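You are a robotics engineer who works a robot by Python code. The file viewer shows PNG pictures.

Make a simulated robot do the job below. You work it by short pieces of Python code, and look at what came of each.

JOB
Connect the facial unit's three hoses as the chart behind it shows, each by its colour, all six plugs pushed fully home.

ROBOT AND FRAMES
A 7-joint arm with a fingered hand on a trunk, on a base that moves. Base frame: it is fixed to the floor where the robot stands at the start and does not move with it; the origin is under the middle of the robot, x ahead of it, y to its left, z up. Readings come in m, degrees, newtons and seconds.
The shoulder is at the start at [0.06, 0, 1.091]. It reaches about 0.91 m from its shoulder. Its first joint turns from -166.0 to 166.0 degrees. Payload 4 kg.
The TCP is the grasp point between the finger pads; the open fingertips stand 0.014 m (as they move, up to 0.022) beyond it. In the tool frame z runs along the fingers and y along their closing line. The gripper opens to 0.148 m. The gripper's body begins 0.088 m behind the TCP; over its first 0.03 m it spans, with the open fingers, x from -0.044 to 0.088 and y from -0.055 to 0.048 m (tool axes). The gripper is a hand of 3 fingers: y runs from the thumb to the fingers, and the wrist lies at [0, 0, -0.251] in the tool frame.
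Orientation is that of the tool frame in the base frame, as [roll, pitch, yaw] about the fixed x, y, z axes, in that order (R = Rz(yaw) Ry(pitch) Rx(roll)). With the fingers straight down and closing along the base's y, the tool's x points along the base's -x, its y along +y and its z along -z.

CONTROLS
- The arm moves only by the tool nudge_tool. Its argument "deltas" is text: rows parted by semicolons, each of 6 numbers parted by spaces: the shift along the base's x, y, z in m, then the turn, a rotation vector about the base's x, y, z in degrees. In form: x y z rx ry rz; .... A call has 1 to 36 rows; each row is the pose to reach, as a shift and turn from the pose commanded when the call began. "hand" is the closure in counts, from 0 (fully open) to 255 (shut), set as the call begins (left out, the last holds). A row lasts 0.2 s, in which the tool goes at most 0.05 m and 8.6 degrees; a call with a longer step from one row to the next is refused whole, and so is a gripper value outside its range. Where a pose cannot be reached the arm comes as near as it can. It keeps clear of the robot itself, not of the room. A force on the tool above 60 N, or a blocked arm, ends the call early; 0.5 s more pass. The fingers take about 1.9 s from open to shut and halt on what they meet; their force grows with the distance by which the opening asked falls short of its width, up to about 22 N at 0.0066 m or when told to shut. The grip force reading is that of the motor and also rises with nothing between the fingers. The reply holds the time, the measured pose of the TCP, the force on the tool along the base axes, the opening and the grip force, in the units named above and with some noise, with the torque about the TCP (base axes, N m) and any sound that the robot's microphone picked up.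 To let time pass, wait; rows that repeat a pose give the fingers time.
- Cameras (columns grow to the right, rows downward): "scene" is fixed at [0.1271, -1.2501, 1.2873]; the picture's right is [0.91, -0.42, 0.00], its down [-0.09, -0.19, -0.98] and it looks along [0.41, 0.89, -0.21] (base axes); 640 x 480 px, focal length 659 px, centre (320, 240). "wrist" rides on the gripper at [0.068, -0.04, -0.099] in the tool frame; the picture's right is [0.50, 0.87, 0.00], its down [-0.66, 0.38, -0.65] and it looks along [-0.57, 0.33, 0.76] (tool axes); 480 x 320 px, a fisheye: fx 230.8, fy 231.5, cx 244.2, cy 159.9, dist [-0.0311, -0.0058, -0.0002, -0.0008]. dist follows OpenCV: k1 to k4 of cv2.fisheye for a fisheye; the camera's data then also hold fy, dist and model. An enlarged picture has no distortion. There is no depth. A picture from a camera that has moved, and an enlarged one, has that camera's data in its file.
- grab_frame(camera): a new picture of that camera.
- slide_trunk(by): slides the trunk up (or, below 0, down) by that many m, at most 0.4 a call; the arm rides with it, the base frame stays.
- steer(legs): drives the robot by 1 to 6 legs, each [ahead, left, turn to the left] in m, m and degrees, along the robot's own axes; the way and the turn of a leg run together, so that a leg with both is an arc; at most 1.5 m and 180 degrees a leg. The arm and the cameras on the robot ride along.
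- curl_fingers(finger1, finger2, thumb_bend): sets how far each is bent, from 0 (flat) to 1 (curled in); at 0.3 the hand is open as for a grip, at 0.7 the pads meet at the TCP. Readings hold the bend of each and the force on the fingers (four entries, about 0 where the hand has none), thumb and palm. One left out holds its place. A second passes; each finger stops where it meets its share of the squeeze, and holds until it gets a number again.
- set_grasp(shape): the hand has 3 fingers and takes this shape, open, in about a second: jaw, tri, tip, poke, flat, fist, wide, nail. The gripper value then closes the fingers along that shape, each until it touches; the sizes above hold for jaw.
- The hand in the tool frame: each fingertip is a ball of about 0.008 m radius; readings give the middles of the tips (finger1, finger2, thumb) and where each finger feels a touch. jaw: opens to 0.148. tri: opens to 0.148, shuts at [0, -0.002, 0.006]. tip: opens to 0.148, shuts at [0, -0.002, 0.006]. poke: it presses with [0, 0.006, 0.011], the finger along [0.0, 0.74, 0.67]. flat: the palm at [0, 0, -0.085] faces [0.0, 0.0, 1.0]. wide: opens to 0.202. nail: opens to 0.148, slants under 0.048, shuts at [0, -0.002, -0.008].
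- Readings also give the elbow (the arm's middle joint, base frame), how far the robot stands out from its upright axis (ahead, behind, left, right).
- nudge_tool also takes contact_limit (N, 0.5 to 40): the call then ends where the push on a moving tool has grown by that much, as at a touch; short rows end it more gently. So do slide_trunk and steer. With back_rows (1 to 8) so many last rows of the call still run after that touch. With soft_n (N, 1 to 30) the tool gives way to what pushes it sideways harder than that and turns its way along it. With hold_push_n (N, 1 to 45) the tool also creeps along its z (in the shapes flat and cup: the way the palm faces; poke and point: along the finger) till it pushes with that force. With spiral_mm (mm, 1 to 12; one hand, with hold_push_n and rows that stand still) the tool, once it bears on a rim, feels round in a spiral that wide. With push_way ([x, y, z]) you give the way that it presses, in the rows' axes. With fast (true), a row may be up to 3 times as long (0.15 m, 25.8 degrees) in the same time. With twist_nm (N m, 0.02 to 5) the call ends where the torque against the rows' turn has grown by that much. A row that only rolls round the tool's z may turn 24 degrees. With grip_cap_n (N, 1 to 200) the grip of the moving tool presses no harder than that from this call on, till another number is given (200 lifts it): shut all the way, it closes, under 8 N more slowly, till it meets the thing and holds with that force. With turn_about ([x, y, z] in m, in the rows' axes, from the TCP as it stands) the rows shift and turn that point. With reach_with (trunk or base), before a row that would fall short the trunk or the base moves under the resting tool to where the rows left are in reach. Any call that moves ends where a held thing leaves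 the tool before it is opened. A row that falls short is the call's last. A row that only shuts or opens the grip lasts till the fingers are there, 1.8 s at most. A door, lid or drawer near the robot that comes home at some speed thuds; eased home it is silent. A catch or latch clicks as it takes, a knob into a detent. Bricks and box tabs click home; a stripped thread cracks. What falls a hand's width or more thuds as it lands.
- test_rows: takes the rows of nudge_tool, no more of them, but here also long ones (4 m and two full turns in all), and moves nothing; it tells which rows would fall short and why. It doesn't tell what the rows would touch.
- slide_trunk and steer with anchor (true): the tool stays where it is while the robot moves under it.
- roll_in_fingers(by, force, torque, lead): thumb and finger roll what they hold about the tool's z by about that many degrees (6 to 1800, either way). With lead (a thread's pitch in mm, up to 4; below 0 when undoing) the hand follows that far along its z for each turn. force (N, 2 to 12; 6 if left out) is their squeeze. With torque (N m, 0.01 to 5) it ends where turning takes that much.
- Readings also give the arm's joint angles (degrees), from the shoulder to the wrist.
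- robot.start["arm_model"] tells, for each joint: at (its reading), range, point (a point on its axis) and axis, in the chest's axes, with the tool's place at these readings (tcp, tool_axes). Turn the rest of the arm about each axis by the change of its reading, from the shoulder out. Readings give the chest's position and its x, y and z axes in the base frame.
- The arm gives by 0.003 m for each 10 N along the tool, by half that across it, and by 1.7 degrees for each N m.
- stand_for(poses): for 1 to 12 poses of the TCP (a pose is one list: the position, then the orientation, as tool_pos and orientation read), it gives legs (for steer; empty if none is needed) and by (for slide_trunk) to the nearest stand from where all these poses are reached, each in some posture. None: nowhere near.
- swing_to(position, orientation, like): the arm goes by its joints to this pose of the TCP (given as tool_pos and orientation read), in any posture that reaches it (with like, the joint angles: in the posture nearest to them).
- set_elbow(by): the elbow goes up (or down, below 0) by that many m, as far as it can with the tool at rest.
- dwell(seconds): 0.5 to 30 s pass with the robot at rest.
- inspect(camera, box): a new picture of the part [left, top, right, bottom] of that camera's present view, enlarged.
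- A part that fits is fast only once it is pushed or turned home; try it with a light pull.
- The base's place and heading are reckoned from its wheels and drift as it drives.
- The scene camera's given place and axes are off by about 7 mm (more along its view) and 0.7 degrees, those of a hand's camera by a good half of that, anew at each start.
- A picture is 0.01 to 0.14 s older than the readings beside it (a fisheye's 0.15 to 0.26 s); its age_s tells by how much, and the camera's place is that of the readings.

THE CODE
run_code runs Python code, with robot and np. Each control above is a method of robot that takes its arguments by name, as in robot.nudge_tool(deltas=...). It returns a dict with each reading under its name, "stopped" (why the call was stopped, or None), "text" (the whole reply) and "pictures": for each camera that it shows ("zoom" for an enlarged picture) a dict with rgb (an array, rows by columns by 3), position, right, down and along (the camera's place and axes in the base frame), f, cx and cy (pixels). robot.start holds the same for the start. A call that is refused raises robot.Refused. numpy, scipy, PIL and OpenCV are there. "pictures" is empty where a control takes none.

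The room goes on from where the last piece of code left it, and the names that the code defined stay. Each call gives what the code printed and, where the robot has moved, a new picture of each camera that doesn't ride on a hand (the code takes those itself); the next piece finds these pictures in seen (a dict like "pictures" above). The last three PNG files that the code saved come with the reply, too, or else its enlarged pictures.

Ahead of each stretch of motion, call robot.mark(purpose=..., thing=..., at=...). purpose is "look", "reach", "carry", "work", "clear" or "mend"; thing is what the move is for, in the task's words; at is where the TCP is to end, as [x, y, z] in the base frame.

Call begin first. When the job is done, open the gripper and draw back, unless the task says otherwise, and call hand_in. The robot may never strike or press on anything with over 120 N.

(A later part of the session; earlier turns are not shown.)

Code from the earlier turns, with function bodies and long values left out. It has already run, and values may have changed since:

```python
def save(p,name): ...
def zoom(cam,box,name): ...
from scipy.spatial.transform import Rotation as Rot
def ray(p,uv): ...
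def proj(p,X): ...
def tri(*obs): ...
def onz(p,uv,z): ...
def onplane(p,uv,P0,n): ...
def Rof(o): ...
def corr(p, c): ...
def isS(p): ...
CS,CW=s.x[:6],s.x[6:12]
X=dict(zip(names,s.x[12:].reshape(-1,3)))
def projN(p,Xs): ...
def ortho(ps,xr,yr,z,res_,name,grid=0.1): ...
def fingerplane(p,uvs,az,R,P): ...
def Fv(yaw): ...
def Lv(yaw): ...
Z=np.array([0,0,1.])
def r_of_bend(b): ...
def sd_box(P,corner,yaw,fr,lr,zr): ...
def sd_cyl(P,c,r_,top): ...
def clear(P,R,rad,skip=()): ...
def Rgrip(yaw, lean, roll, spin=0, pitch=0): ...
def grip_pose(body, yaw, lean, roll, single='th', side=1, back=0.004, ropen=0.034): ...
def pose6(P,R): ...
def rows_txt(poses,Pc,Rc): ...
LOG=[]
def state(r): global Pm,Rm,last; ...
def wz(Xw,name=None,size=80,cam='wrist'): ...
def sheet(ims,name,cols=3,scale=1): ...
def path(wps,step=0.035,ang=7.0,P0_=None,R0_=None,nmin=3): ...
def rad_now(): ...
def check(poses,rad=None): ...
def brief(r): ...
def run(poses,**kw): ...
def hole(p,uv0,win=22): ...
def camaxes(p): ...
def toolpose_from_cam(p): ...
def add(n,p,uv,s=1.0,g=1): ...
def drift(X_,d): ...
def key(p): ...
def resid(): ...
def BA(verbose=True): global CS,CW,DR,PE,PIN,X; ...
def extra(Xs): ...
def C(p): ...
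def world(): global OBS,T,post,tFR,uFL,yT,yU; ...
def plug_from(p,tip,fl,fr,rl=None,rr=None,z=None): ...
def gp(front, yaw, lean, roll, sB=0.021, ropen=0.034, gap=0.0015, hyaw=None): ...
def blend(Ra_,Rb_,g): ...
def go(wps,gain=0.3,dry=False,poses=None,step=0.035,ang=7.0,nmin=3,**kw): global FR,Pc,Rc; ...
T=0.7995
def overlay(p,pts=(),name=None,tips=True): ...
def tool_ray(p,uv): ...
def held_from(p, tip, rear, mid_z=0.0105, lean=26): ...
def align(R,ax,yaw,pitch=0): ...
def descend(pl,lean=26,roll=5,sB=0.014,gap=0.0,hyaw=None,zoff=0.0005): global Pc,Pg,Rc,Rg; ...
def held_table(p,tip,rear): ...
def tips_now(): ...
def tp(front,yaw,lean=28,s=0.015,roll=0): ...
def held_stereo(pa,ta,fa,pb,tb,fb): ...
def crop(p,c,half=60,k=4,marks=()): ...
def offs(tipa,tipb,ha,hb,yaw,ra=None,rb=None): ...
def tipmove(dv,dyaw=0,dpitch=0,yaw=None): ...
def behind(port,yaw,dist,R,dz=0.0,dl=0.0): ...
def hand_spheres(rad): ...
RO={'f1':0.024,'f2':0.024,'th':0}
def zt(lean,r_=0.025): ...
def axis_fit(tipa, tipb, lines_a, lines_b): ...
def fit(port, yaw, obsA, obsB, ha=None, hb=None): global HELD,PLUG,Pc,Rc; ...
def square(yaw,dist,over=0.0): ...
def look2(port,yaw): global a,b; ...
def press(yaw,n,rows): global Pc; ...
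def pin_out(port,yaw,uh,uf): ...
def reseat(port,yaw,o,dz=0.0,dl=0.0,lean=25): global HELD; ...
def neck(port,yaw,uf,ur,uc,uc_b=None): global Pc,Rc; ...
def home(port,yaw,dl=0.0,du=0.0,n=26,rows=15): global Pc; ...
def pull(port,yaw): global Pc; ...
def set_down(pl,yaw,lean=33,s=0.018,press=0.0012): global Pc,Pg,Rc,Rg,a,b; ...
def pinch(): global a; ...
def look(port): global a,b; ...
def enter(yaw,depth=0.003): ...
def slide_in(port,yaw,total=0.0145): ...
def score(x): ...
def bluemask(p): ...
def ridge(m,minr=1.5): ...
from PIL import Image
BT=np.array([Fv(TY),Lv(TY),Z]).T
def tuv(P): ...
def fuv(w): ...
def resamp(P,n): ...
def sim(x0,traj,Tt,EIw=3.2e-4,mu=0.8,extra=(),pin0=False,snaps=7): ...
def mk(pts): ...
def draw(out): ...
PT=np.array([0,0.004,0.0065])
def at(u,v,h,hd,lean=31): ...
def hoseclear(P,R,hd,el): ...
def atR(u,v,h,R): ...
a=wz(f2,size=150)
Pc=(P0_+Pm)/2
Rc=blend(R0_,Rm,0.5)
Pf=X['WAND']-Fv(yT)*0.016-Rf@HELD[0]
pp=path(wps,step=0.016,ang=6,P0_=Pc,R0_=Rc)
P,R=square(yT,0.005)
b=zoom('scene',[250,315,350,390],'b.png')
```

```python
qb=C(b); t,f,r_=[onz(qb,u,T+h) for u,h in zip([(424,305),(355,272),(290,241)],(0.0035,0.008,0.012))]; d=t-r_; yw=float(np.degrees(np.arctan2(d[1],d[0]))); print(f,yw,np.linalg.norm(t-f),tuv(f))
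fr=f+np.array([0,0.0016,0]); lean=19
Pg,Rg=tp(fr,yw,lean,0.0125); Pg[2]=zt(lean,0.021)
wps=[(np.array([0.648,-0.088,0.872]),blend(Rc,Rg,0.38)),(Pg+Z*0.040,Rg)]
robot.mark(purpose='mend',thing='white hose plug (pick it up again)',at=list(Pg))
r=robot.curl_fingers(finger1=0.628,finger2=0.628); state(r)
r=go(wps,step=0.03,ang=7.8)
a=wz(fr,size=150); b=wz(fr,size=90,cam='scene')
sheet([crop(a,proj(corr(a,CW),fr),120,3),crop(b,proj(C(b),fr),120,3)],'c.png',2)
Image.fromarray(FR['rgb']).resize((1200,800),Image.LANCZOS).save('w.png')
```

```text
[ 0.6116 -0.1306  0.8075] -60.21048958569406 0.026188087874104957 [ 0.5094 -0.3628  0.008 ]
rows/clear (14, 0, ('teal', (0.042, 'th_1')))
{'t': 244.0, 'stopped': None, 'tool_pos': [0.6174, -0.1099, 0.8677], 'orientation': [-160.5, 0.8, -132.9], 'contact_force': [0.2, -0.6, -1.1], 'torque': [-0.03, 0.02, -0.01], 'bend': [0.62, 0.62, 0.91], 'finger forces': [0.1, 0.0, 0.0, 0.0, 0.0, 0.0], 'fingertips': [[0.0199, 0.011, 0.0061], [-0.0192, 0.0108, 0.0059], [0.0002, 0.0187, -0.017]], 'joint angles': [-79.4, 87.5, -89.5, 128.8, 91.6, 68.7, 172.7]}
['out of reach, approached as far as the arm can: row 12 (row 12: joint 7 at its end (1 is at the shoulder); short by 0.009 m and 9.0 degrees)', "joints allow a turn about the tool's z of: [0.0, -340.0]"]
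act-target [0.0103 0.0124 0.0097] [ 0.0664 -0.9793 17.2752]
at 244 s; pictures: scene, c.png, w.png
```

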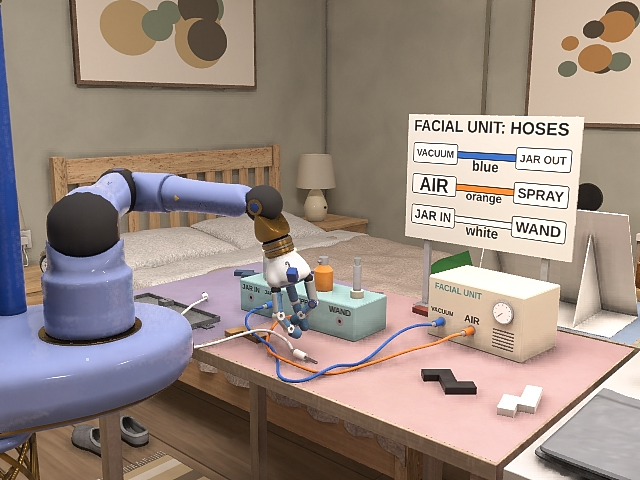

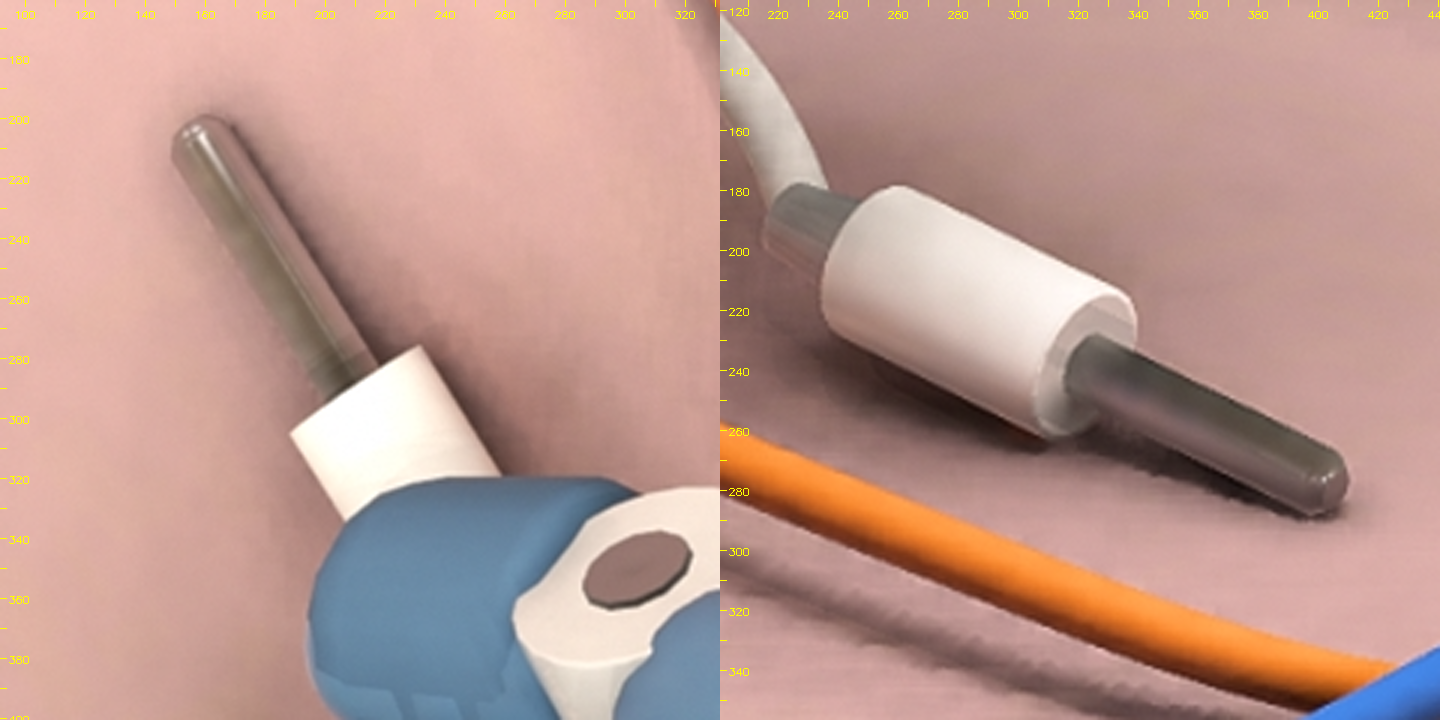

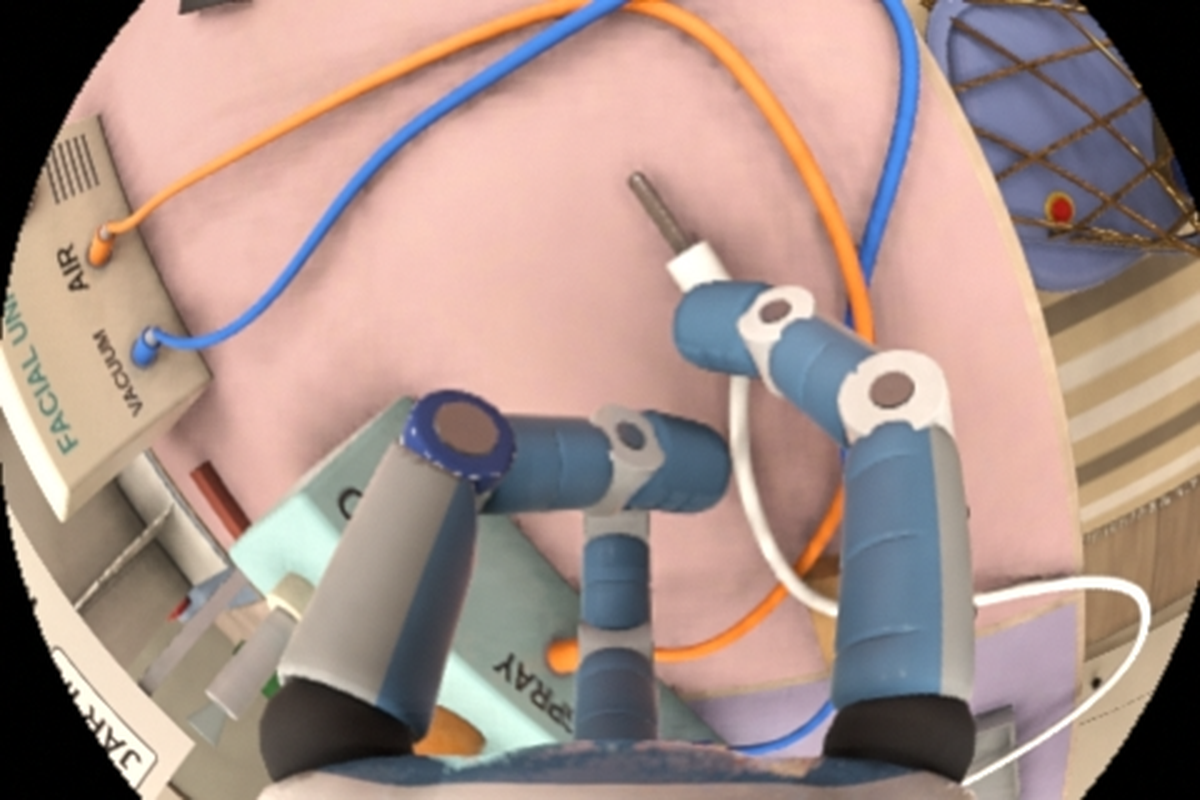

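```python
am=robot.start['arm_model']; print(am if len(str(am))<2500 else str(am)[:2500]); print(last['elbow'],last['chest position'])
```

```text
{'at': [32.97, -9.64, -10.71, 119.75, -1.91, 69.74, -132.86], 'range': [[-164.0, 164.0], [-84.0, 118.0], [-147.0, 147.0], [2.0, 147.0], [-164.0, 164.0], [-115.0, 115.0], [-172.0, 172.0]], 'point': [[0.06, 0.0, -0.1677], [0.06, 0.0, -0.0058], [0.0458, 0.0092, 0.0937], [0.0387, 0.0057, 0.332], [0.1183, -0.0698, 0.3304], [0.2695, -0.2102, 0.2543], [0.2695, -0.2102, 0.1843]], 'axis': [[0.0, 0.0, -1.0], [0.5441, 0.839, 0.0], [-0.1405, 0.0911, 0.9859], [0.6884, 0.7247, 0.0311], [0.6875, -0.6383, -0.3463], [0.6803, 0.7329, -0.0001], [-0.0001, -0.0001, -1.0]], 'slides': [False, False, False, False, False, False, False], 'tcp': [0.2695, -0.2102, 0.0036], 'tool_axes': [[-1.0, 0.0002, 0.0001], [0.0002, 1.0, -0.0001], [-0.0001, -0.0001, -1.0]]}
[0.315, 0.1657, 1.1069] [0.1584, -0.155, 1.1004]
at 244 s; pictures: none, as the robot has not moved
```

```python
AT=np.array(am['at']); PTS=np.array(am['point']); AXS=np.array(am['axis']); RNG=np.array(am['range'])
def fk(q):
    R=np.eye(3); t=np.zeros(3); pts=[]
    for i in range(7):
        pts.append(R@PTS[i]+t)
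        Ri=Rot.from_rotvec(AXS[i]/np.linalg.norm(AXS[i])*np.radians(q[i]-AT[i])).as_matrix(); t=t+R@(PTS[i]-Ri@PTS[i]); R=R@Ri
    Cp=np.array(last['chest position']); Cr=np.array(last['chest axes']).T
    return Cp+Cr@(R@np.array(am['tcp'])+t),Cr@R@np.array(am['tool_axes']).T,[Cp+Cr@p for p in pts]
q0=np.array(last['joint angles']); P_,R_,pts=fk(q0); print(P_,Pm,np.degrees(Rot.from_matrix(R_@Rm.T).magnitude()),np.round(pts,3))
def jac(q):
    P,R,_=fk(q); J=[]
    for i in range(7):
        d=np.zeros(7); d[i]=0.01; P2,R2,_=fk(q+d); J.append(np.r_[P2-P,0.2*Rot.from_matrix(R2@R.T).as_rotvec()]/0.01)
    return np.array(J).T
def selfmotion(q0,sgn,n=60,st=5):
    q=q0.copy(); P0,R0,_=fk(q); prev=None; out=[]
    for k in range(n):
        N=np.linalg.svd(jac(q))[2][-1]
        if prev is None: N*=sgn*np.sign(fk(q+N)[2][3][2]-fk(q)[2][3][2])
        elif N@prev<0: N=-N
        prev=N; q=q+N*st
        for _ in range(2):
            P,R,pts=fk(q); q=q+np.linalg.pinv(jac(q))@np.r_[P0-P,0.2*Rot.from_matrix(R0@R.T).as_rotvec()]
        out.append((q.copy(),fk(q)[2][3]))
    return out
for q,e in selfmotion(q0,1)[::4]: print(q.round(),e.round(3))
```

```text
[ 0.6188 -0.1093  0.8629] [ 0.6174 -0.1099  0.8677] 0.11436801347151218 [[ 0.218 -0.155  0.933]
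 [ 0.218 -0.155  1.095]
 [ 0.237 -0.056  1.099]
 [ 0.318  0.168  1.109]
 [ 0.412  0.113  1.106]
 [ 0.555 -0.055  1.099]
 [ 0.573 -0.07   1.033]]
[-79.  84. -88. 129.  90.  65. 173.] [0.318 0.167 1.126]
[-78.  72. -81. 129.  84.  53. 173.] [0.321 0.152 1.193]
[-75.  61. -74. 129.  77.  41. 176.] [0.329 0.124 1.251]
[-71.  51. -66. 129.  68.  30. 182.] [0.339 0.089 1.296]
[-66.  44. -58. 129.  56.  23. 190.] [0.348 0.056 1.325]
[-61.  39. -51. 129.  43.  18. 201.] [0.356 0.03  1.342]
[-56.  36. -45. 129.  30.  16. 213.] [0.362 0.01  1.353]
[-52.  33. -40. 129.  16.  14. 226.] [ 0.367 -0.007  1.36 ]
[-47.  32. -35. 129.   3.  14. 238.] [ 0.371 -0.022  1.366]
[-42.  30. -29. 129. -11.  14. 251.] [ 0.376 -0.037  1.37 ]
[-37.  29. -22. 129. -24.  15. 263.] [ 0.38  -0.053  1.374]
[-30.  28. -14. 129. -36.  17. 274.] [ 0.386 -0.072  1.377]
[-21.  27.  -5. 129. -48.  20. 284.] [ 0.392 -0.093  1.378]
[-11.  27.   7. 129. -57.  23. 292.] [ 0.399 -0.117  1.378]
[  0.  28.  19. 129. -65.  28. 298.] [ 0.408 -0.145  1.375]
at 244 s; pictures: none, as the robot has not moved
```

```python
def ik(P0,R0,q,it=60):
    q=np.array(q,float)
    for _ in range(it):
        P,R,_p=fk(q); e=np.r_[P0-P,0.2*Rot.from_matrix(R0@R.T).as_rotvec()]
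        if np.linalg.norm(e)<1e-5: break
        J=jac(q); dq=J.T@np.linalg.solve(J@J.T+1e-8*np.eye(6),e); q+=dq*min(1,8/np.abs(dq).max())
    return q,np.linalg.norm(e)
for ln in (10,19,30):
  for ro in (-12,0,12):
    R=Rgrip(-60,ln,ro,90); q,e=ik(Pg,R,q0); sm=selfmotion(q,1,n=10)+selfmotion(q,-1,n=14); k=np.argmin([s[0][6] for s in sm]); print(ln,ro,q.round(),sm[k][0].round(),sm[k][1].round(2))
print(robot.test_rows(deltas=rows_txt([(Pg+Z*0.04,Rg)],Pc,Rc))['text'])
```

```text
10 -12 [-72.  85. -81. 133. 105.  70. 176.] [-61.  55. -62. 133.  97.  39. 168.] [0.39 0.08 1.27]
10 0 [-71.  87. -83. 124.  90.  73. 187.] [-70.  84. -81. 124.  89.  70. 187.] [0.37 0.15 1.12]
10 12 [-68.  90. -84. 113.  78.  78. 196.] [-68. 107. -96. 113.  89.  96. 194.] [0.37 0.13 1.  ]
19 -12 [-80.  90. -81. 135. 107.  64. 183.] [-70.  59. -63. 135. 103.  32. 171.] [0.35 0.11 1.25]
19 0 [-78.  92. -84. 126.  91.  67. 192.] [-77.  89. -82. 126.  89.  64. 192.] [0.33 0.16 1.1 ]
19 12 [-75.  94. -85. 115.  78.  73. 200.] [-74. 112. -97. 115.  89.  91. 198.] [0.34 0.14 0.98]
30 -12 [-89.  96. -80. 135. 106.  56. 194.] [-79.  66. -64. 135. 105.  24. 180.] [0.31 0.15 1.22]
30 0 [-86.  98. -83. 127.  90.  61. 201.] [-86. 101. -85. 127.  91.  64. 201.] [0.28 0.17 1.03]
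30 12 [-82. 100. -86. 117.  77.  68. 206.] [-81. 120. -99. 117.  90.  89. 203.] [0.3  0.13 0.93]
would fall short: row 1 (row 1: joint 7 at its end (1 is at the shoulder); short by 0.02 m and 18.0 degrees; another posture of the arm reaches the last pose; with reach_with the robot looks for a place from which the rows are in reach)
fingertips at the last pose, as now bent (base frame): [[0.586, -0.127, 0.849], [0.62, -0.107, 0.849], [0.596, -0.104, 0.868]]
at 244 s; pictures: scene
```

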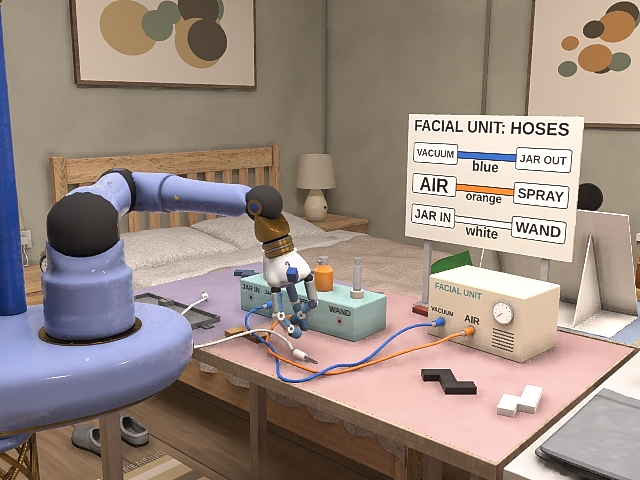

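```python
q1,e=ik(Pg+Z*0.045,Rg,[-7,34,18,123,118,-36,139]); print(q1.round(),e)
HELD=None
for t in np.linspace(0,1,11):
    P,R,pts=fk(q0*(1-t)+q1*t); print(round(t,1),P.round(3),R[:,2].round(2),list(clear(P,R,RO).items())[0])
for ro,hd,dz in [(-20,-45,0.02),(-30,-45,0.02),(-40,-40,0.03),(-25,-25,0.02),(0,0,0.02),(-15,10,0.02)]:
    w=[(Pc+Z*dz,Rgrip(hd,19,ro,90)),(Pg+Z*0.045,Rg)]; pp=path(w,step=0.03,ang=7.5,P0_=Pc,R0_=Rc)
    print(ro,hd,len(pp),robot.test_rows(deltas=rows_txt(pp,Pc,Rc))['text'][:110])
```

```text
[  1.  29.  21. 126. 124. -35. 126.] 1.743623885410812e-06
0.0 [ 0.619 -0.109  0.863] [ 0.25 -0.22 -0.94] ('teal', (0.092, 'f2_1'))
0.1 [ 0.618 -0.148  0.818] [ 0.22 -0.22 -0.95] ('teal', (0.1047, 'f2_1'))
0.2 [ 0.609 -0.171  0.778] [ 0.19 -0.21 -0.96] ('teal', (0.12, 'f2_1'))
0.3 [ 0.597 -0.18   0.746] [ 0.16 -0.2  -0.97] ('teal', (0.1318, 'f2_1'))
0.4 [ 0.588 -0.176  0.725] [ 0.15 -0.19 -0.97] ('teal', (0.137, 'f2_1'))
0.5 [ 0.584 -0.165  0.717] [ 0.14 -0.18 -0.97] ('teal', (0.1348, 'f2_1'))
0.6 [ 0.585 -0.15   0.723] [ 0.14 -0.18 -0.97] ('teal', (0.1262, 'f2_1'))
0.7 [ 0.591 -0.135  0.742] [ 0.14 -0.19 -0.97] ('teal', (0.114, 'f2_1'))
0.8 [ 0.599 -0.125  0.774] [ 0.15 -0.2  -0.97] ('teal', (0.1018, 'f2_1'))
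0.9 [ 0.606 -0.121  0.815] [ 0.16 -0.24 -0.96] ('teal', (0.0935, 'f2_1'))
1.0 [ 0.608 -0.123  0.863] [ 0.16 -0.28 -0.95] ('teal', (0.0931, 'f2_1'))
-20 -45 8 would fall short: row 6, 7, 8 (row 6: joint 7 at its end (1 is at the shoulder); short by 0.009 m and 7.0 degr
-30 -45 11 would fall short: row 9, 10, 11 (row 9: joint 7 at its end (1 is at the shoulder); short by 0.008 m and 7.0 de
-40 -40 14 would fall short: row 6, 7 (row 6: joint 4 at its end (1 is at the shoulder); short by 0.002 m and 5.0 degrees
-25 -25 12 would fall short: row 10, 11, 12 (row 10: joint 7 at its end (1 is at the shoulder); short by 0.005 m and 5.0 
0 0 16 would fall short: row 14, 15, 16 (row 14: joint 7 at its end (1 is at the shoulder); short by 0.005 m and 8.0 
-15 10 19 would fall short: row 17, 18, 19 (row 17: joint 7 at its end (1 is at the shoulder); short by 0.004 m and 6.0
at 244 s; pictures: scene
```

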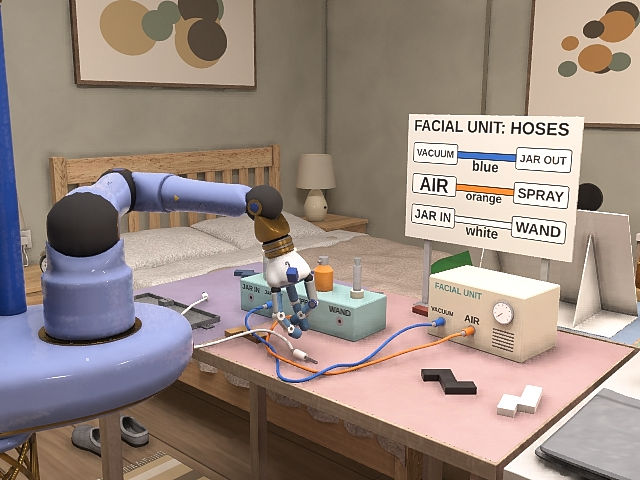

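```python
res=[]
for ro in (-28,-34,-40):
  for hd in (-48,-35):
    for ln in (19,28):
      for off in ((0.03,-0.01,0.012),(0.05,-0.02,0.012)):
        w=[(Pc+np.array(off),Rgrip(hd,ln,ro,90)),(Pg+Z*0.042,Rg)]; pp=path(w,step=0.03,ang=7.8,P0_=Pc,R0_=Rc)
        tx=robot.test_rows(deltas=rows_txt(pp+[(Pg+Z*0.02,Rg),(Pg,Rg)],Pc,Rc))['text']; ok=tx.startswith('every')
        print(ro,hd,ln,off,len(pp),ok,tx[18:90] if not ok else '')
```

```text
-28 -48 19 (0.03, -0.01, 0.012) 10 False row 8, 9, 10, 11, 12 (row 8: joint 7 at its end (1 is at the shoulder); 
-28 -48 19 (0.05, -0.02, 0.012) 10 False row 8, 9, 10, 11, 12 (row 8: joint 7 at its end (1 is at the shoulder); 
-28 -48 28 (0.03, -0.01, 0.012) 10 False row 8, 9, 10, 11, 12 (row 8: joint 7 at its end (1 is at the shoulder); 
-28 -48 28 (0.05, -0.02, 0.012) 10 False row 8, 9, 10, 11, 12 (row 8: joint 7 at its end (1 is at the shoulder); 
-28 -35 19 (0.03, -0.01, 0.012) 11 False row 9, 10, 11, 12, 13 (row 9: joint 7 at its end (1 is at the shoulder);
-28 -35 19 (0.05, -0.02, 0.012) 11 False row 9, 10, 11, 12, 13 (row 9: joint 7 at its end (1 is at the shoulder);
-28 -35 28 (0.03, -0.01, 0.012) 11 False row 9, 10, 11, 12, 13 (row 9: joint 7 at its end (1 is at the shoulder);
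-28 -35 28 (0.05, -0.02, 0.012) 11 False row 9, 10, 11, 12, 13 (row 9: joint 7 at its end (1 is at the shoulder);
-34 -48 19 (0.03, -0.01, 0.012) 11 False row 9, 10, 11, 12, 13 (row 9: joint 7 at its end (1 is at the shoulder);
-34 -48 19 (0.05, -0.02, 0.012) 11 False row 9, 10, 11, 12, 13 (row 9: joint 7 at its end (1 is at the shoulder);
-34 -48 28 (0.03, -0.01, 0.012) 12 False row 10, 11, 12, 13, 14 (row 10: joint 7 at its end (1 is at the shoulder
-34 -48 28 (0.05, -0.02, 0.012) 12 False row 10, 11, 12, 13, 14 (row 10: joint 7 at its end (1 is at the shoulder
-34 -35 19 (0.03, -0.01, 0.012) 12 False row 10, 11, 12, 13, 14 (row 10: joint 7 at its end (1 is at the shoulder
-34 -35 19 (0.05, -0.02, 0.012) 12 False row 10, 11, 12, 13, 14 (row 10: joint 7 at its end (1 is at the shoulder
-34 -35 28 (0.03, -0.01, 0.012) 12 False row 10, 11, 12, 13, 14 (row 10: joint 7 at its end (1 is at the shoulder
-34 -35 28 (0.05, -0.02, 0.012) 12 False row 10, 11, 12, 13, 14 (row 10: joint 7 at its end (1 is at the shoulder
-40 -48 19 (0.03, -0.01, 0.012) 13 False row 11, 12, 13, 14, 15 (row 11: joint 7 at its end (1 is at the shoulder
-40 -48 19 (0.05, -0.02, 0.012) 13 False row 11, 12, 13, 14, 15 (row 11: joint 7 at its end (1 is at the shoulder
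-40 -48 28 (0.03, -0.01, 0.012) 13 False row 11, 12, 13, 14, 15 (row 11: joint 7 at its end (1 is at the shoulder
-40 -48 28 (0.05, -0.02, 0.012) 13 False row 11, 12, 13, 14, 15 (row 11: joint 7 at its end (1 is at the shoulder
-40 -35 19 (0.03, -0.01, 0.012) 14 False row 12, 13, 14, 15, 16 (row 12: joint 7 at its end (1 is at the shoulder
-40 -35 19 (0.05, -0.02, 0.012) 14 False row 12, 13, 14, 15, 16 (row 12: joint 7 at its end (1 is at the shoulder
-40 -35 28 (0.03, -0.01, 0.012) 14 False row 12, 13, 14, 15, 16 (row 12: joint 7 at its end (1 is at the shoulder
-40 -35 28 (0.05, -0.02, 0.012) 14 False row 12, 13, 14, 15, 16 (row 12: joint 7 at its end (1 is at the shoulder
at 244 s; pictures: scene
```

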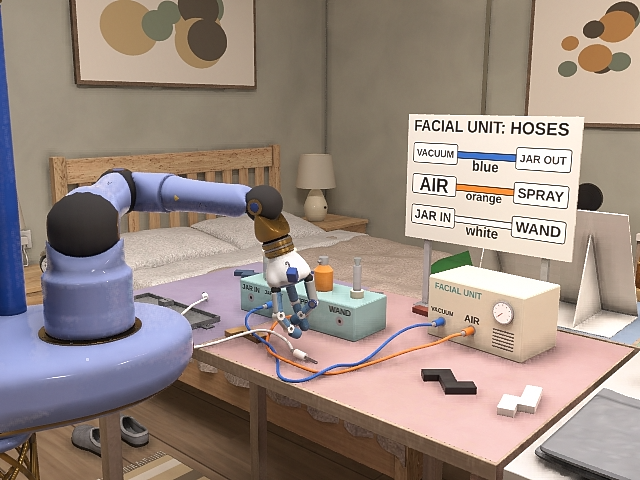

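```python
Pv=np.array([0.622,-0.125,0.872])
def minj6(R,P=Pv):
    q,e=ik(P,R,q0); sm=selfmotion(q,1,n=34,st=4); 
    # forearm direction against tool axis along the elbow's way
    k=int(np.argmin([abs(s[0][5]) for s in sm])); return q,sm,k
for hd,ln,ro in [(-52,19,-15),(-52,19,-18),(-52,19,-21),(-52,19,-24),(-45,25,-14),(-45,25,-17),(-45,25,-20)]:
    q,sm,k=minj6(Rgrip(hd,ln,ro,90)); print(hd,ln,ro,q.round(),'| min',sm[k][0].round(1),sm[k][1].round(2),'| end',sm[-1][0].round())
```

```text
-52 19 -15 [-77.  84. -89. 137. 105.  68. 170.] | min [-39.3  26.  -31.4 137.  117.1   2.5 130.7] [ 0.37 -0.06  1.38] | end [-39.  26. -31. 137. 117.   2. 131.]
-52 19 -18 [-77.  83. -88. 139. 109.  68. 167.] | min [-41.9  26.7 -35.2 139.  137.3   7.8 111.3] [ 0.37 -0.05  1.38] | end [-42.  27. -35. 139. 137.   8. 111.]
-52 19 -21 [-76.  83. -87. 141. 113.  69. 165.] | min [-41.   26.6 -35.2 141.  147.3  12.4 101.3] [ 0.37 -0.06  1.38] | end [-41.  27. -35. 141. 147.  12. 101.]
-52 19 -24 [-76.  82. -86. 143. 118.  70. 162.] | min [-38.5  26.3 -33.5 142.9 153.9  16.9  94.5] [ 0.37 -0.06  1.38] | end [-39.  26. -34. 143. 154.  17.  95.]
-45 25 -14 [-80.  86. -88. 139. 110.  65. 164.] | min [-52.6  30.4 -43.4 139.5 146.3   8.2 100. ] [ 0.36 -0.02  1.37] | end [-53.  30. -43. 139. 146.   8. 100.]
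-45 25 -17 [-80.  86. -87. 141. 114.  66. 161.] | min [-50.7  29.8 -42.4 141.3 154.5  12.4  91.8] [ 0.36 -0.02  1.37] | end [-51.  30. -42. 141. 155.  12.  92.]
-45 25 -20 [-79.  85. -86. 143. 118.  67. 159.] | min [-47.7  29.  -40.1 143.1 160.   16.7  86. ] [ 0.36 -0.03  1.38] | end [-48.  29. -40. 143. 160.  17.  86.]
at 244 s; pictures: none, as the robot has not moved
```

```python
def miss(R,P=Pv):
    q,e=ik(P,R,q0); _,_,pts=fk(q); S_=pts[1]; Wr=pts[5]; n=(Wr-S_)/np.linalg.norm(Wr-S_); fa=Rot.from_matrix(np.eye(3)).apply(pts[5]-pts[4]); fa/=np.linalg.norm(fa)
    return q,np.degrees(np.arccos(R[:,2]@n)-np.arccos(fa@n))
for hd,ln,ro in [(-52,19,-15),(-50,19,-14),(-48,20,-12),(-48,20,-13),(-46,22,-10),(-46,22,-11),(-44,24,-8)]:
    R=Rgrip(hd,ln,ro,90); q,m=miss(R); print(hd,ln,ro,q.round(),round(m,1),robot.test_rows(deltas=rows_txt(path([(Pv,R)],P0_=Pc,R0_=Rc),Pc,Rc))['text'][:40])
```

```text
-52 19 -15 [-77.  84. -89. 137. 105.  68. 170.] -1.1 every row is in reach
fingertips at the 
-50 19 -14 [-77.  84. -89. 137. 104.  68. 168.] -0.3 every row is in reach
fingertips at the 
-48 20 -12 [-77.  84. -89. 136. 103.  68. 168.] 1.2 every row is in reach
fingertips at the 
-48 20 -13 [-77.  84. -89. 137. 104.  68. 167.] -0.2 every row is in reach
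fingertips at the 
-46 22 -10 [-79.  86. -89. 136. 102.  67. 167.] 1.7 every row is in reach
fingertips at the 
-46 22 -11 [-79.  85. -89. 136. 103.  67. 166.] 0.3 every row is in reach
fingertips at the 
-44 24 -8 [-80.  87. -89. 135. 101.  66. 167.] 2.0 every row is in reach
fingertips at the
at 244 s; pictures: scene
```

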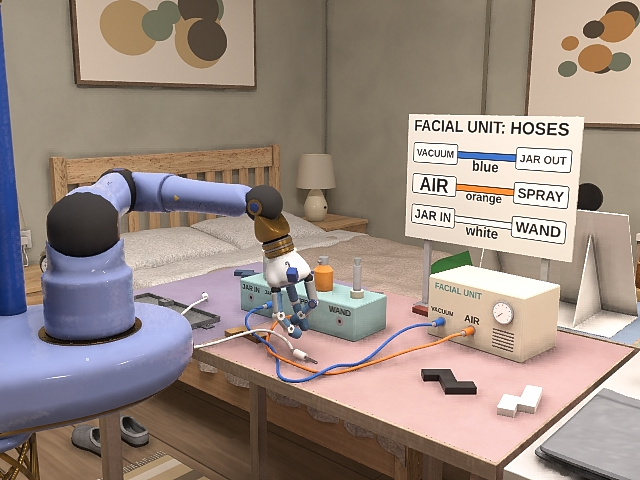

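```python
robot.mark(purpose='mend',thing='white hose plug (free the wrist to line up with it)',at=list(Pv))
r=go([(Pv,Rgrip(-48,20,-13,90))],gain=0.2)
r=robot.set_elbow(by=0.29); state(r); brief(r); print(r['elbow'])
Pc=(Pc+Pm)/2
pp=path([(Pg+Z*0.035,Rg)],P0_=Pc,R0_=Rc)
print(robot.test_rows(deltas=rows_txt(pp+[(Pg+Z*0.02,Rg),(Pg,Rg)],Pc,Rc))['text'])
```

```text
rows/clear (4, 0, ('teal', (0.0949, 'f2_1')))
{'t': 245.2, 'stopped': None, 'tool_pos': [0.6223, -0.1265, 0.8735], 'orientation': [-160.0, 12.7, -137.8], 'contact_force': [0.3, 0.1, 0.2], 'torque': [-0.03, 0.0, 0.01], 'bend': [0.62, 0.62, 0.89], 'finger forces': [0.1, 0.0, 0.1, 0.0, 0.0, 0.1], 'fingertips': [[0.0199, 0.011, 0.0061], [-0.0192, 0.0108, 0.0059], [0.0007, 0.0192, -0.0177]], 'joint angles': [-76.9, 84.8, -88.2, 136.4, 104.8, 68.2, 166.5]}
["joints allow a turn about the tool's z of: [10.0, -350.0]"]
act-target [ 0.0005 -0.001   0.0009] [-0.1978  0.2061  0.1756]
{'t': 247.2, 'stopped': None, 'tool_pos': [0.6216, -0.1249, 0.8718], 'orientation': [-160.1, 12.9, -137.7], 'contact_force': [0.3, -0.1, -0.7], 'torque': [0.0, -0.01, 0.02], 'bend': [0.62, 0.62, 0.89], 'finger forces': [0.0, 0.1, 0.1, 0.0, 0.0, 0.1], 'fingertips': [[0.0199, 0.011, 0.0061], [-0.0192, 0.0108, 0.0059], [-0.0001, 0.0205, -0.0186]], 'joint angles': [-42.7, 28.0, -35.1, 136.5, 102.5, 4.3, 141.7]}
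['out of reach, approached as far as the arm can: row 1']
[0.3693, -0.0458, 1.3765]
every row is in reach
fingertips at the last pose, as now bent (base frame): [[0.586, -0.127, 0.809], [0.62, -0.107, 0.809], [0.595, -0.102, 0.829]]
at 247 s; pictures: scene
```

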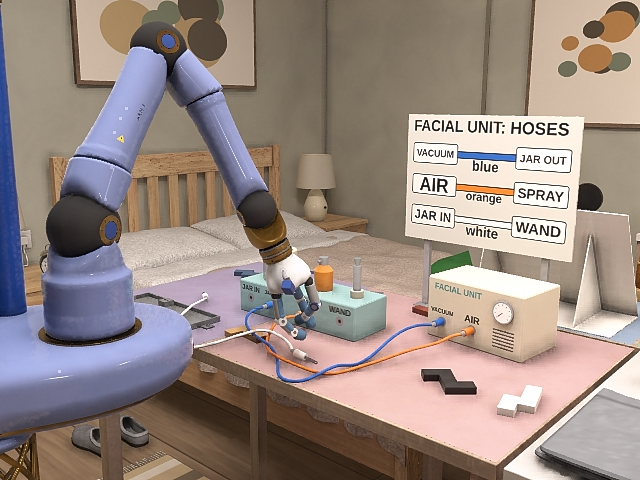

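```python
qa=corr(a,CW); t2=onz(qa,(161,210),T+0.0035); f2=onz(qa,(210.5,290.5),T+0.008); yw=float(np.degrees(np.arctan2(*(t2-f2)[[1,0]]))); print(t2,f2,yw,np.linalg.norm(t2-f2),tri((qa,(210.5,290.5)),(C(b),(322,238))))
FR=robot.grab_frame(camera='wrist')['pictures']['wrist']; P0_,R0_=toolpose_from_cam(FR); Pc=(P0_+Pm)/2; Rc=blend(R0_,Rm,0.5)
lean=19; Pg,Rg=tp(f2,yw-2,lean,0.0135); Pg[2]=zt(lean,0.022)-0.0005
hs=[0.051,0.044,0.035,0.025,0.015,0.007,0.002,0.0]; ks=[0.15,0.45,0.75,0.95,1,1,1,1]
pp=[]
for h,k in zip(hs,ks):
    P=Pc*(1-k)+Pg*k; P[2]=Pg[2]+h; pp.append((P,blend(Rc,Rg,k)))
tx=robot.test_rows(deltas=rows_txt(pp,Pc,Rc))['text']; print(tx)
if tx.startswith('every'):
    robot.mark(purpose='mend',thing='white hose plug (pick it up again)',at=list(Pg))
    r=go(None,poses=pp,gain=0.2)
    a=wz(f2,size=150); b=wz(f2,size=90,cam='scene'); sheet([overlay(a),overlay(b)],'c.png',2)
```

```text
[ 0.6249 -0.1499  0.803 ] [ 0.6126 -0.1264  0.8075] -62.45167920904414 0.02689551970194016 (array([ 0.613 , -0.1261,  0.8062]), [0.0001, 0.0001])
every row is in reach
fingertips at the last pose, as now bent (base frame): [[0.587, -0.121, 0.809], [0.622, -0.105, 0.809], [0.598, -0.098, 0.829]]
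rows/clear (8, 4, ('teal', (0.0877, 'f2_1')))
{'t': 249.3, 'stopped': None, 'tool_pos': [0.6087, -0.1195, 0.8189], 'orientation': [-160.9, -0.2, -154.6], 'contact_force': [0.1, 0.2, 1.0], 'torque': [0.01, 0.0, -0.02], 'bend': [0.62, 0.62, 0.88], 'finger forces': [0.2, 0.7, 0.0, 0.0, 0.1, 0.0], 'fingertips': [[0.0199, 0.011, 0.0061], [-0.0192, 0.0108, 0.0059], [0.0, 0.0188, -0.0194]], 'joint angles': [-16.7, 36.3, 0.8, 124.0, 129.6, -25.5, 128.7]}
['touch: [-, [-0.0165, 0.0154, 0.0146], -]', "joints allow a turn about the tool's z of: [70.0, -320.0]"]
act-target [ 0.0005 -0.0007  0.0011] [-0.1519  0.0513 -0.2007]
at 249 s; pictures: scene, c.png
```

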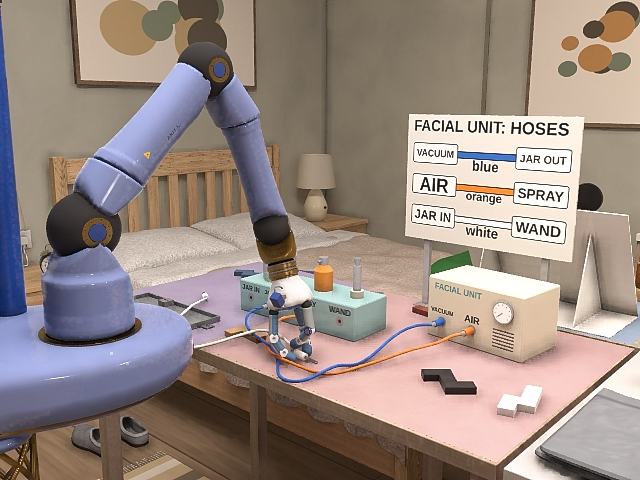

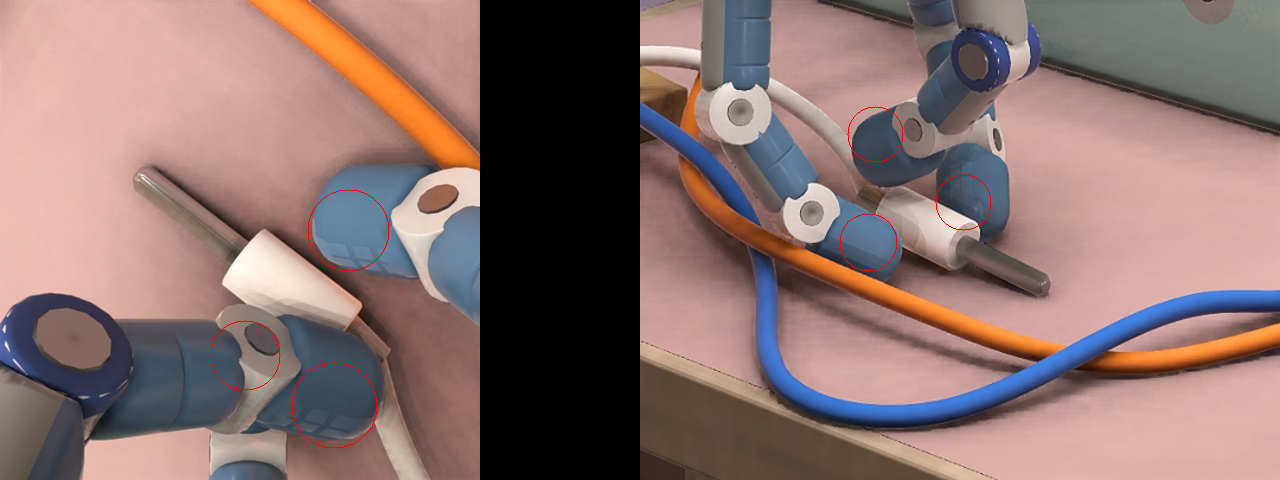

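```python
for v in (0.668,0.70):
    r=robot.curl_fingers(finger1=v,finger2=v); state(r); brief(r)
ft=np.array(last['fingertips']); ff=last['finger forces']
if min(ff[:2])>2.0 and abs(ft[0,0]+ft[1,0])<0.005:
    r=robot.curl_fingers(finger1=0.735,finger2=0.713); state(r); brief(r)
a=wz(f2,size=150); b=wz(f2,size=80,cam='scene'); sheet([crop(a,(225,240),140,3),crop(b,(330,240),140,3)],'c.png',2)
```

```text
{'t': 250.7, 'stopped': None, 'tool_pos': [0.6085, -0.1194, 0.8191], 'orientation': [-160.9, -0.2, -154.6], 'contact_force': [0.1, 0.5, 1.7], 'torque': [0.03, 0.0, 0.06], 'bend': [0.66, 0.65, 0.89], 'finger forces': [1.6, 2.9, 0.0, 0.1, 0.0, 0.0], 'fingertips': [[0.013, 0.0074, 0.0054], [-0.0157, 0.0083, 0.0064], [-0.0001, 0.0187, -0.0177]], 'joint angles': [-16.7, 36.3, 0.8, 124.0, 129.6, -25.5, 128.7]}
['mean force: [-0.16, 0.73, 1.57]', 'touch: [[0.0059, 0.0084, 0.0064], [-0.0104, 0.0108, 0.0115], -]']
{'t': 251.7, 'stopped': None, 'tool_pos': [0.6082, -0.1186, 0.8209], 'orientation': [-161.0, -0.1, -154.7], 'contact_force': [-2.2, 1.4, 5.8], 'torque': [0.03, 0.02, -0.01], 'bend': [0.66, 0.65, 0.91], 'finger forces': [6.9, 7.2, 0.0, 0.0, 0.1, 0.1], 'fingertips': [[0.0124, 0.0055, 0.0088], [-0.0147, 0.0057, 0.0088], [-0.0001, 0.0187, -0.0177]], 'joint angles': [-16.6, 36.1, 1.0, 124.0, 129.8, -25.6, 128.5]}
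['mean force: [-1.08, 1.48, 4.35]', 'touch: [[0.0069, 0.0056, 0.011], [-0.0098, 0.0077, 0.012], -]']
{'t': 252.6, 'stopped': None, 'tool_pos': [0.6088, -0.1197, 0.8189], 'orientation': [-160.8, -0.1, -154.6], 'contact_force': [0.4, 1.1, 0.6], 'torque': [-0.01, -0.01, 0.03], 'bend': [0.66, 0.66, 0.91], 'finger forces': [7.2, 5.9, 0.1, 0.0, 0.1, 0.0], 'fingertips': [[0.0127, 0.004, 0.0079], [-0.0124, 0.0042, 0.008], [-0.0001, 0.0187, -0.0177]], 'joint angles': [-16.7, 36.3, 0.8, 123.9, 129.7, -25.6, 128.6]}
['mean force: [-0.25, 0.95, 3.11]', 'touch: [[0.0077, 0.0049, 0.01], [-0.0087, 0.0048, 0.008], -]']
at 253 s; pictures: scene, c.png
```

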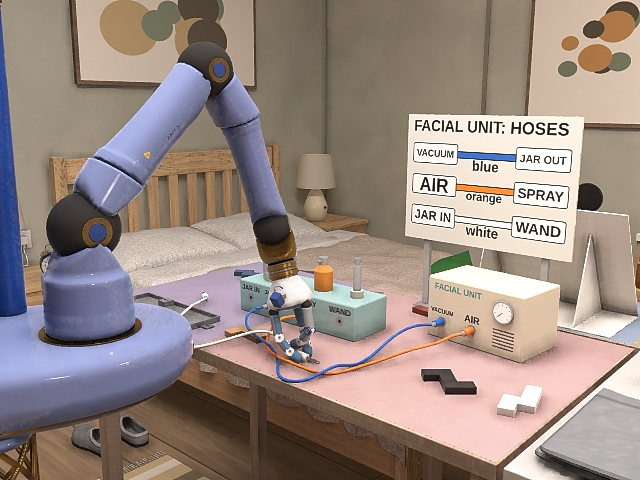

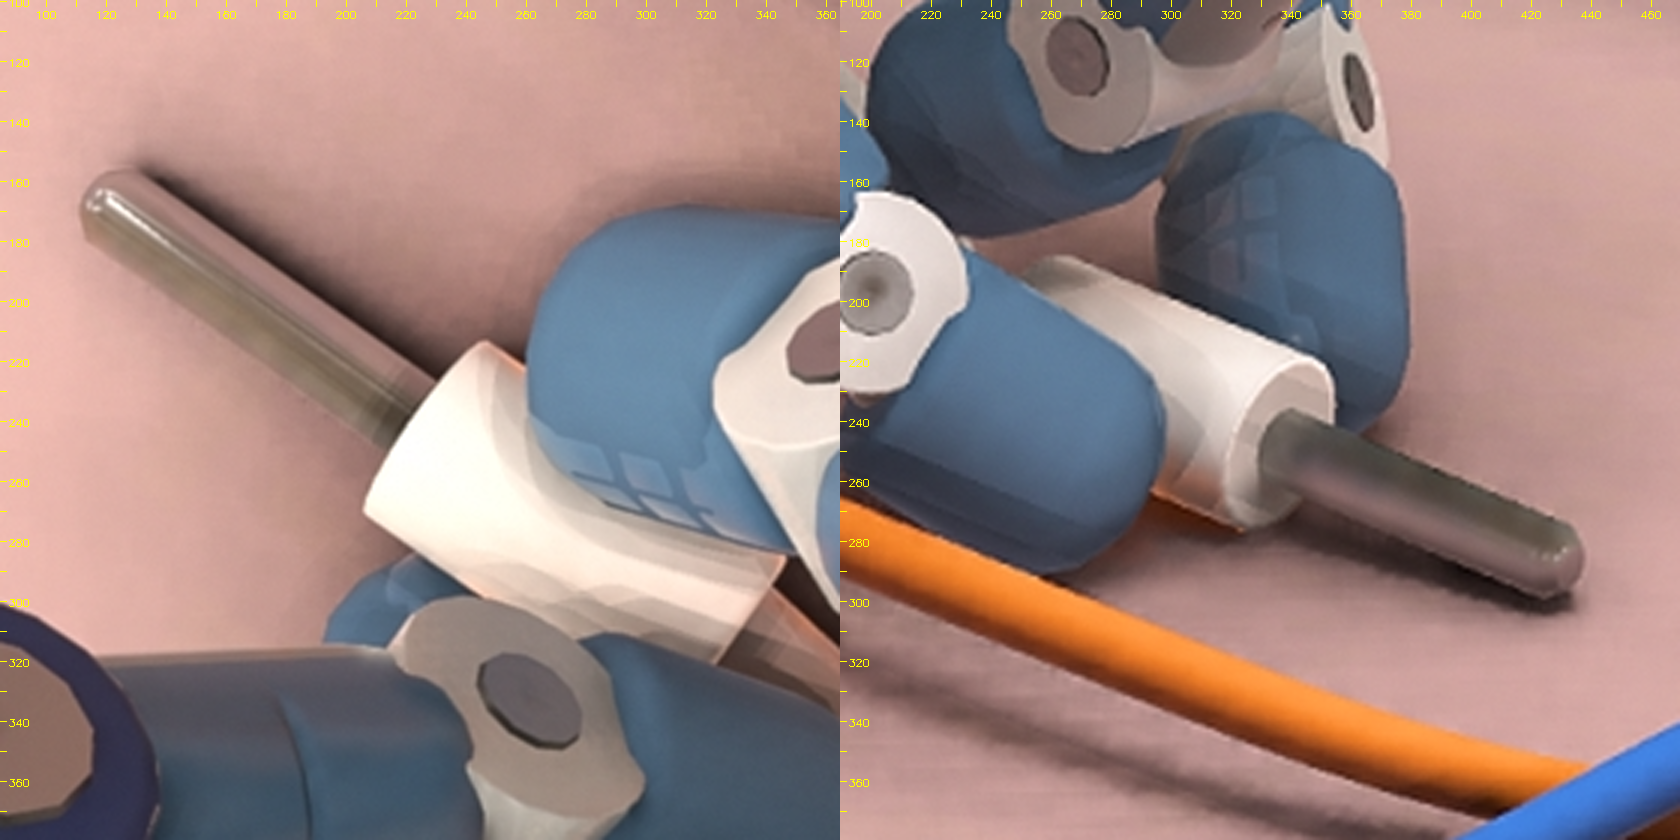

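```python
qa=corr(a,CW); P0_,R0_=toolpose_from_cam(a); Pc=(P0_+Pm)/2; Rc=blend(R0_,Rm,0.5)
t_=onz(qa,(124,170),T+0.0037); f_=onz(qa,(226,241.5),T+0.008); ax=(t_-f_)/np.linalg.norm(t_-f_); print(np.linalg.norm(t_-f_),np.degrees(np.arctan2(ax[1],ax[0])),np.degrees(np.arcsin(ax[2])))
HELD=(R0_.T@(t_+ax*0.003-P0_),R0_.T@ax)
tch=np.array(last['touch'][:2],float).mean(0); w=tch-HELD[0]; print('pinch s',-w@HELD[1]-0.03,'off',R0_@(w-HELD[1]*(w@HELD[1])))
yp=np.degrees(np.arctan2(ax[1],ax[0])); D=Rot.from_euler('z',-8,degrees=True)*Rot.from_rotvec(-Lv(yp)*np.radians(7)); Dt=R0_.T@D.as_matrix()@R0_
HELD=(tch+Dt@(HELD[0]-tch),Dt@HELD[1])
Rf=align(Rc,HELD[1],yT-3); Pf=X['WAND']-Fv(yT)*0.011-Rf@HELD[0]; print(tuv(Pf+Rf@PT),Rf[:,2]@BT)
p0=tuv(Pc+Rc@PT)
wps=[atR(p0[0]+0.005,p0[1]+0.002,0.033,blend(Rc,Rf,0.08)),atR(0.562,-0.342,0.050,blend(Rc,Rf,0.58)),(Pf+Z*0.001,Rf)]
pp=path(wps,step=0.017,ang=6.2,P0_=Pc,R0_=Rc)
tx=robot.test_rows(deltas=rows_txt(pp,Pc,Rc))['text']; print(tx)
if tx.startswith('every'):
    robot.mark(purpose='carry',thing='white hose plug to WAND',at=list(Pf))
    r=go(None,poses=pp,gain=0.2)
    look('WAND')
```

```text
0.027448371261128382 -58.80503645643844 -9.012952812471573
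pinch s 0.01197874074403496 off [0.0018 0.001  0.0004]
[ 0.599  -0.3259  0.042 ] [ 0.3608  0.005  -0.9326]
every row is in reach
fingertips at the last pose, as now bent (base frame): [[0.684, -0.073, 0.84], [0.672, -0.05, 0.839], [0.657, -0.071, 0.859]]
rows/clear (17, 16, ('teal', (0.0107, 'pin')))
{'t': 256.4, 'stopped': None, 'tool_pos': [0.6787, -0.0615, 0.8499], 'orientation': [-158.8, 0.0, -65.2], 'contact_force': [0.5, 0.7, -0.3], 'torque': [0.01, 0.02, -0.01], 'bend': [0.65, 0.67, 0.91], 'finger forces': [5.4, 5.6, 0.0, 0.1, 0.0, 0.0], 'fingertips': [[0.0135, 0.0069, 0.0089], [-0.0132, 0.0028, 0.0079], [-0.0001, 0.0187, -0.0177]], 'joint angles': [17.2, 37.1, 30.6, 122.2, 111.0, -11.4, 46.4]}
['touch: [[0.0073, 0.0059, 0.0095], [-0.0079, 0.0032, 0.0077], -]', "joints allow a turn about the tool's z of: [170.0, -220.0]"]
act-target [-0.0011 -0.0015 -0.0004] [0.2059 0.0048 0.2125]
pred a [[183.0, 203.0], [291.0, 289.0], [394.0, 371.0]] hole [126. 159.] b [[351.0, 228.0], [300.0, 246.0], [230.0, 270.0]] hole [376. 221.]
at 256 s; pictures: scene, c.png
```

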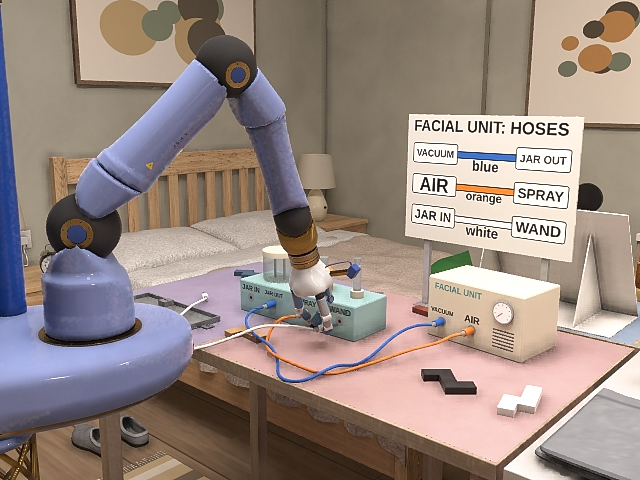

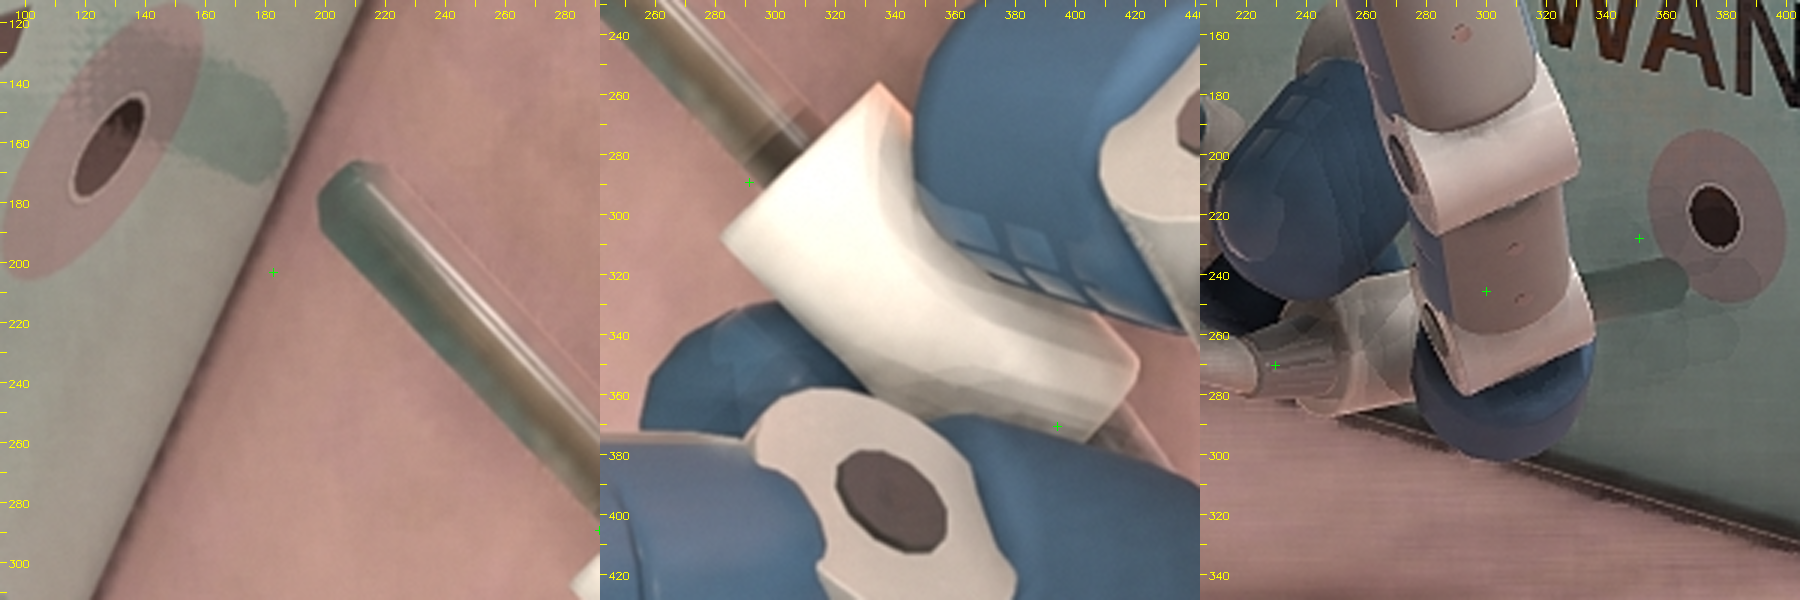

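```python
fit('WAND',yT,[(0,(212,181)),(0.027,(308,281.5)),(0.053,(397,377))],[(0,(359,242)),(0.063,(222,271))],(128,162),(376,221))
```

```text
yaw 14.5+-0.5 pitch -2.4+-0.5 | hole-tip fwd 0.0131 left 0.0066 up 0.0024 | rms 0.60 hole [ 0.7284 -0.0421  0.8386] sd [0.0004 0.0006 0.0004] pinch s 0.0112
at 256 s; pictures: none, as the robot has not moved
```

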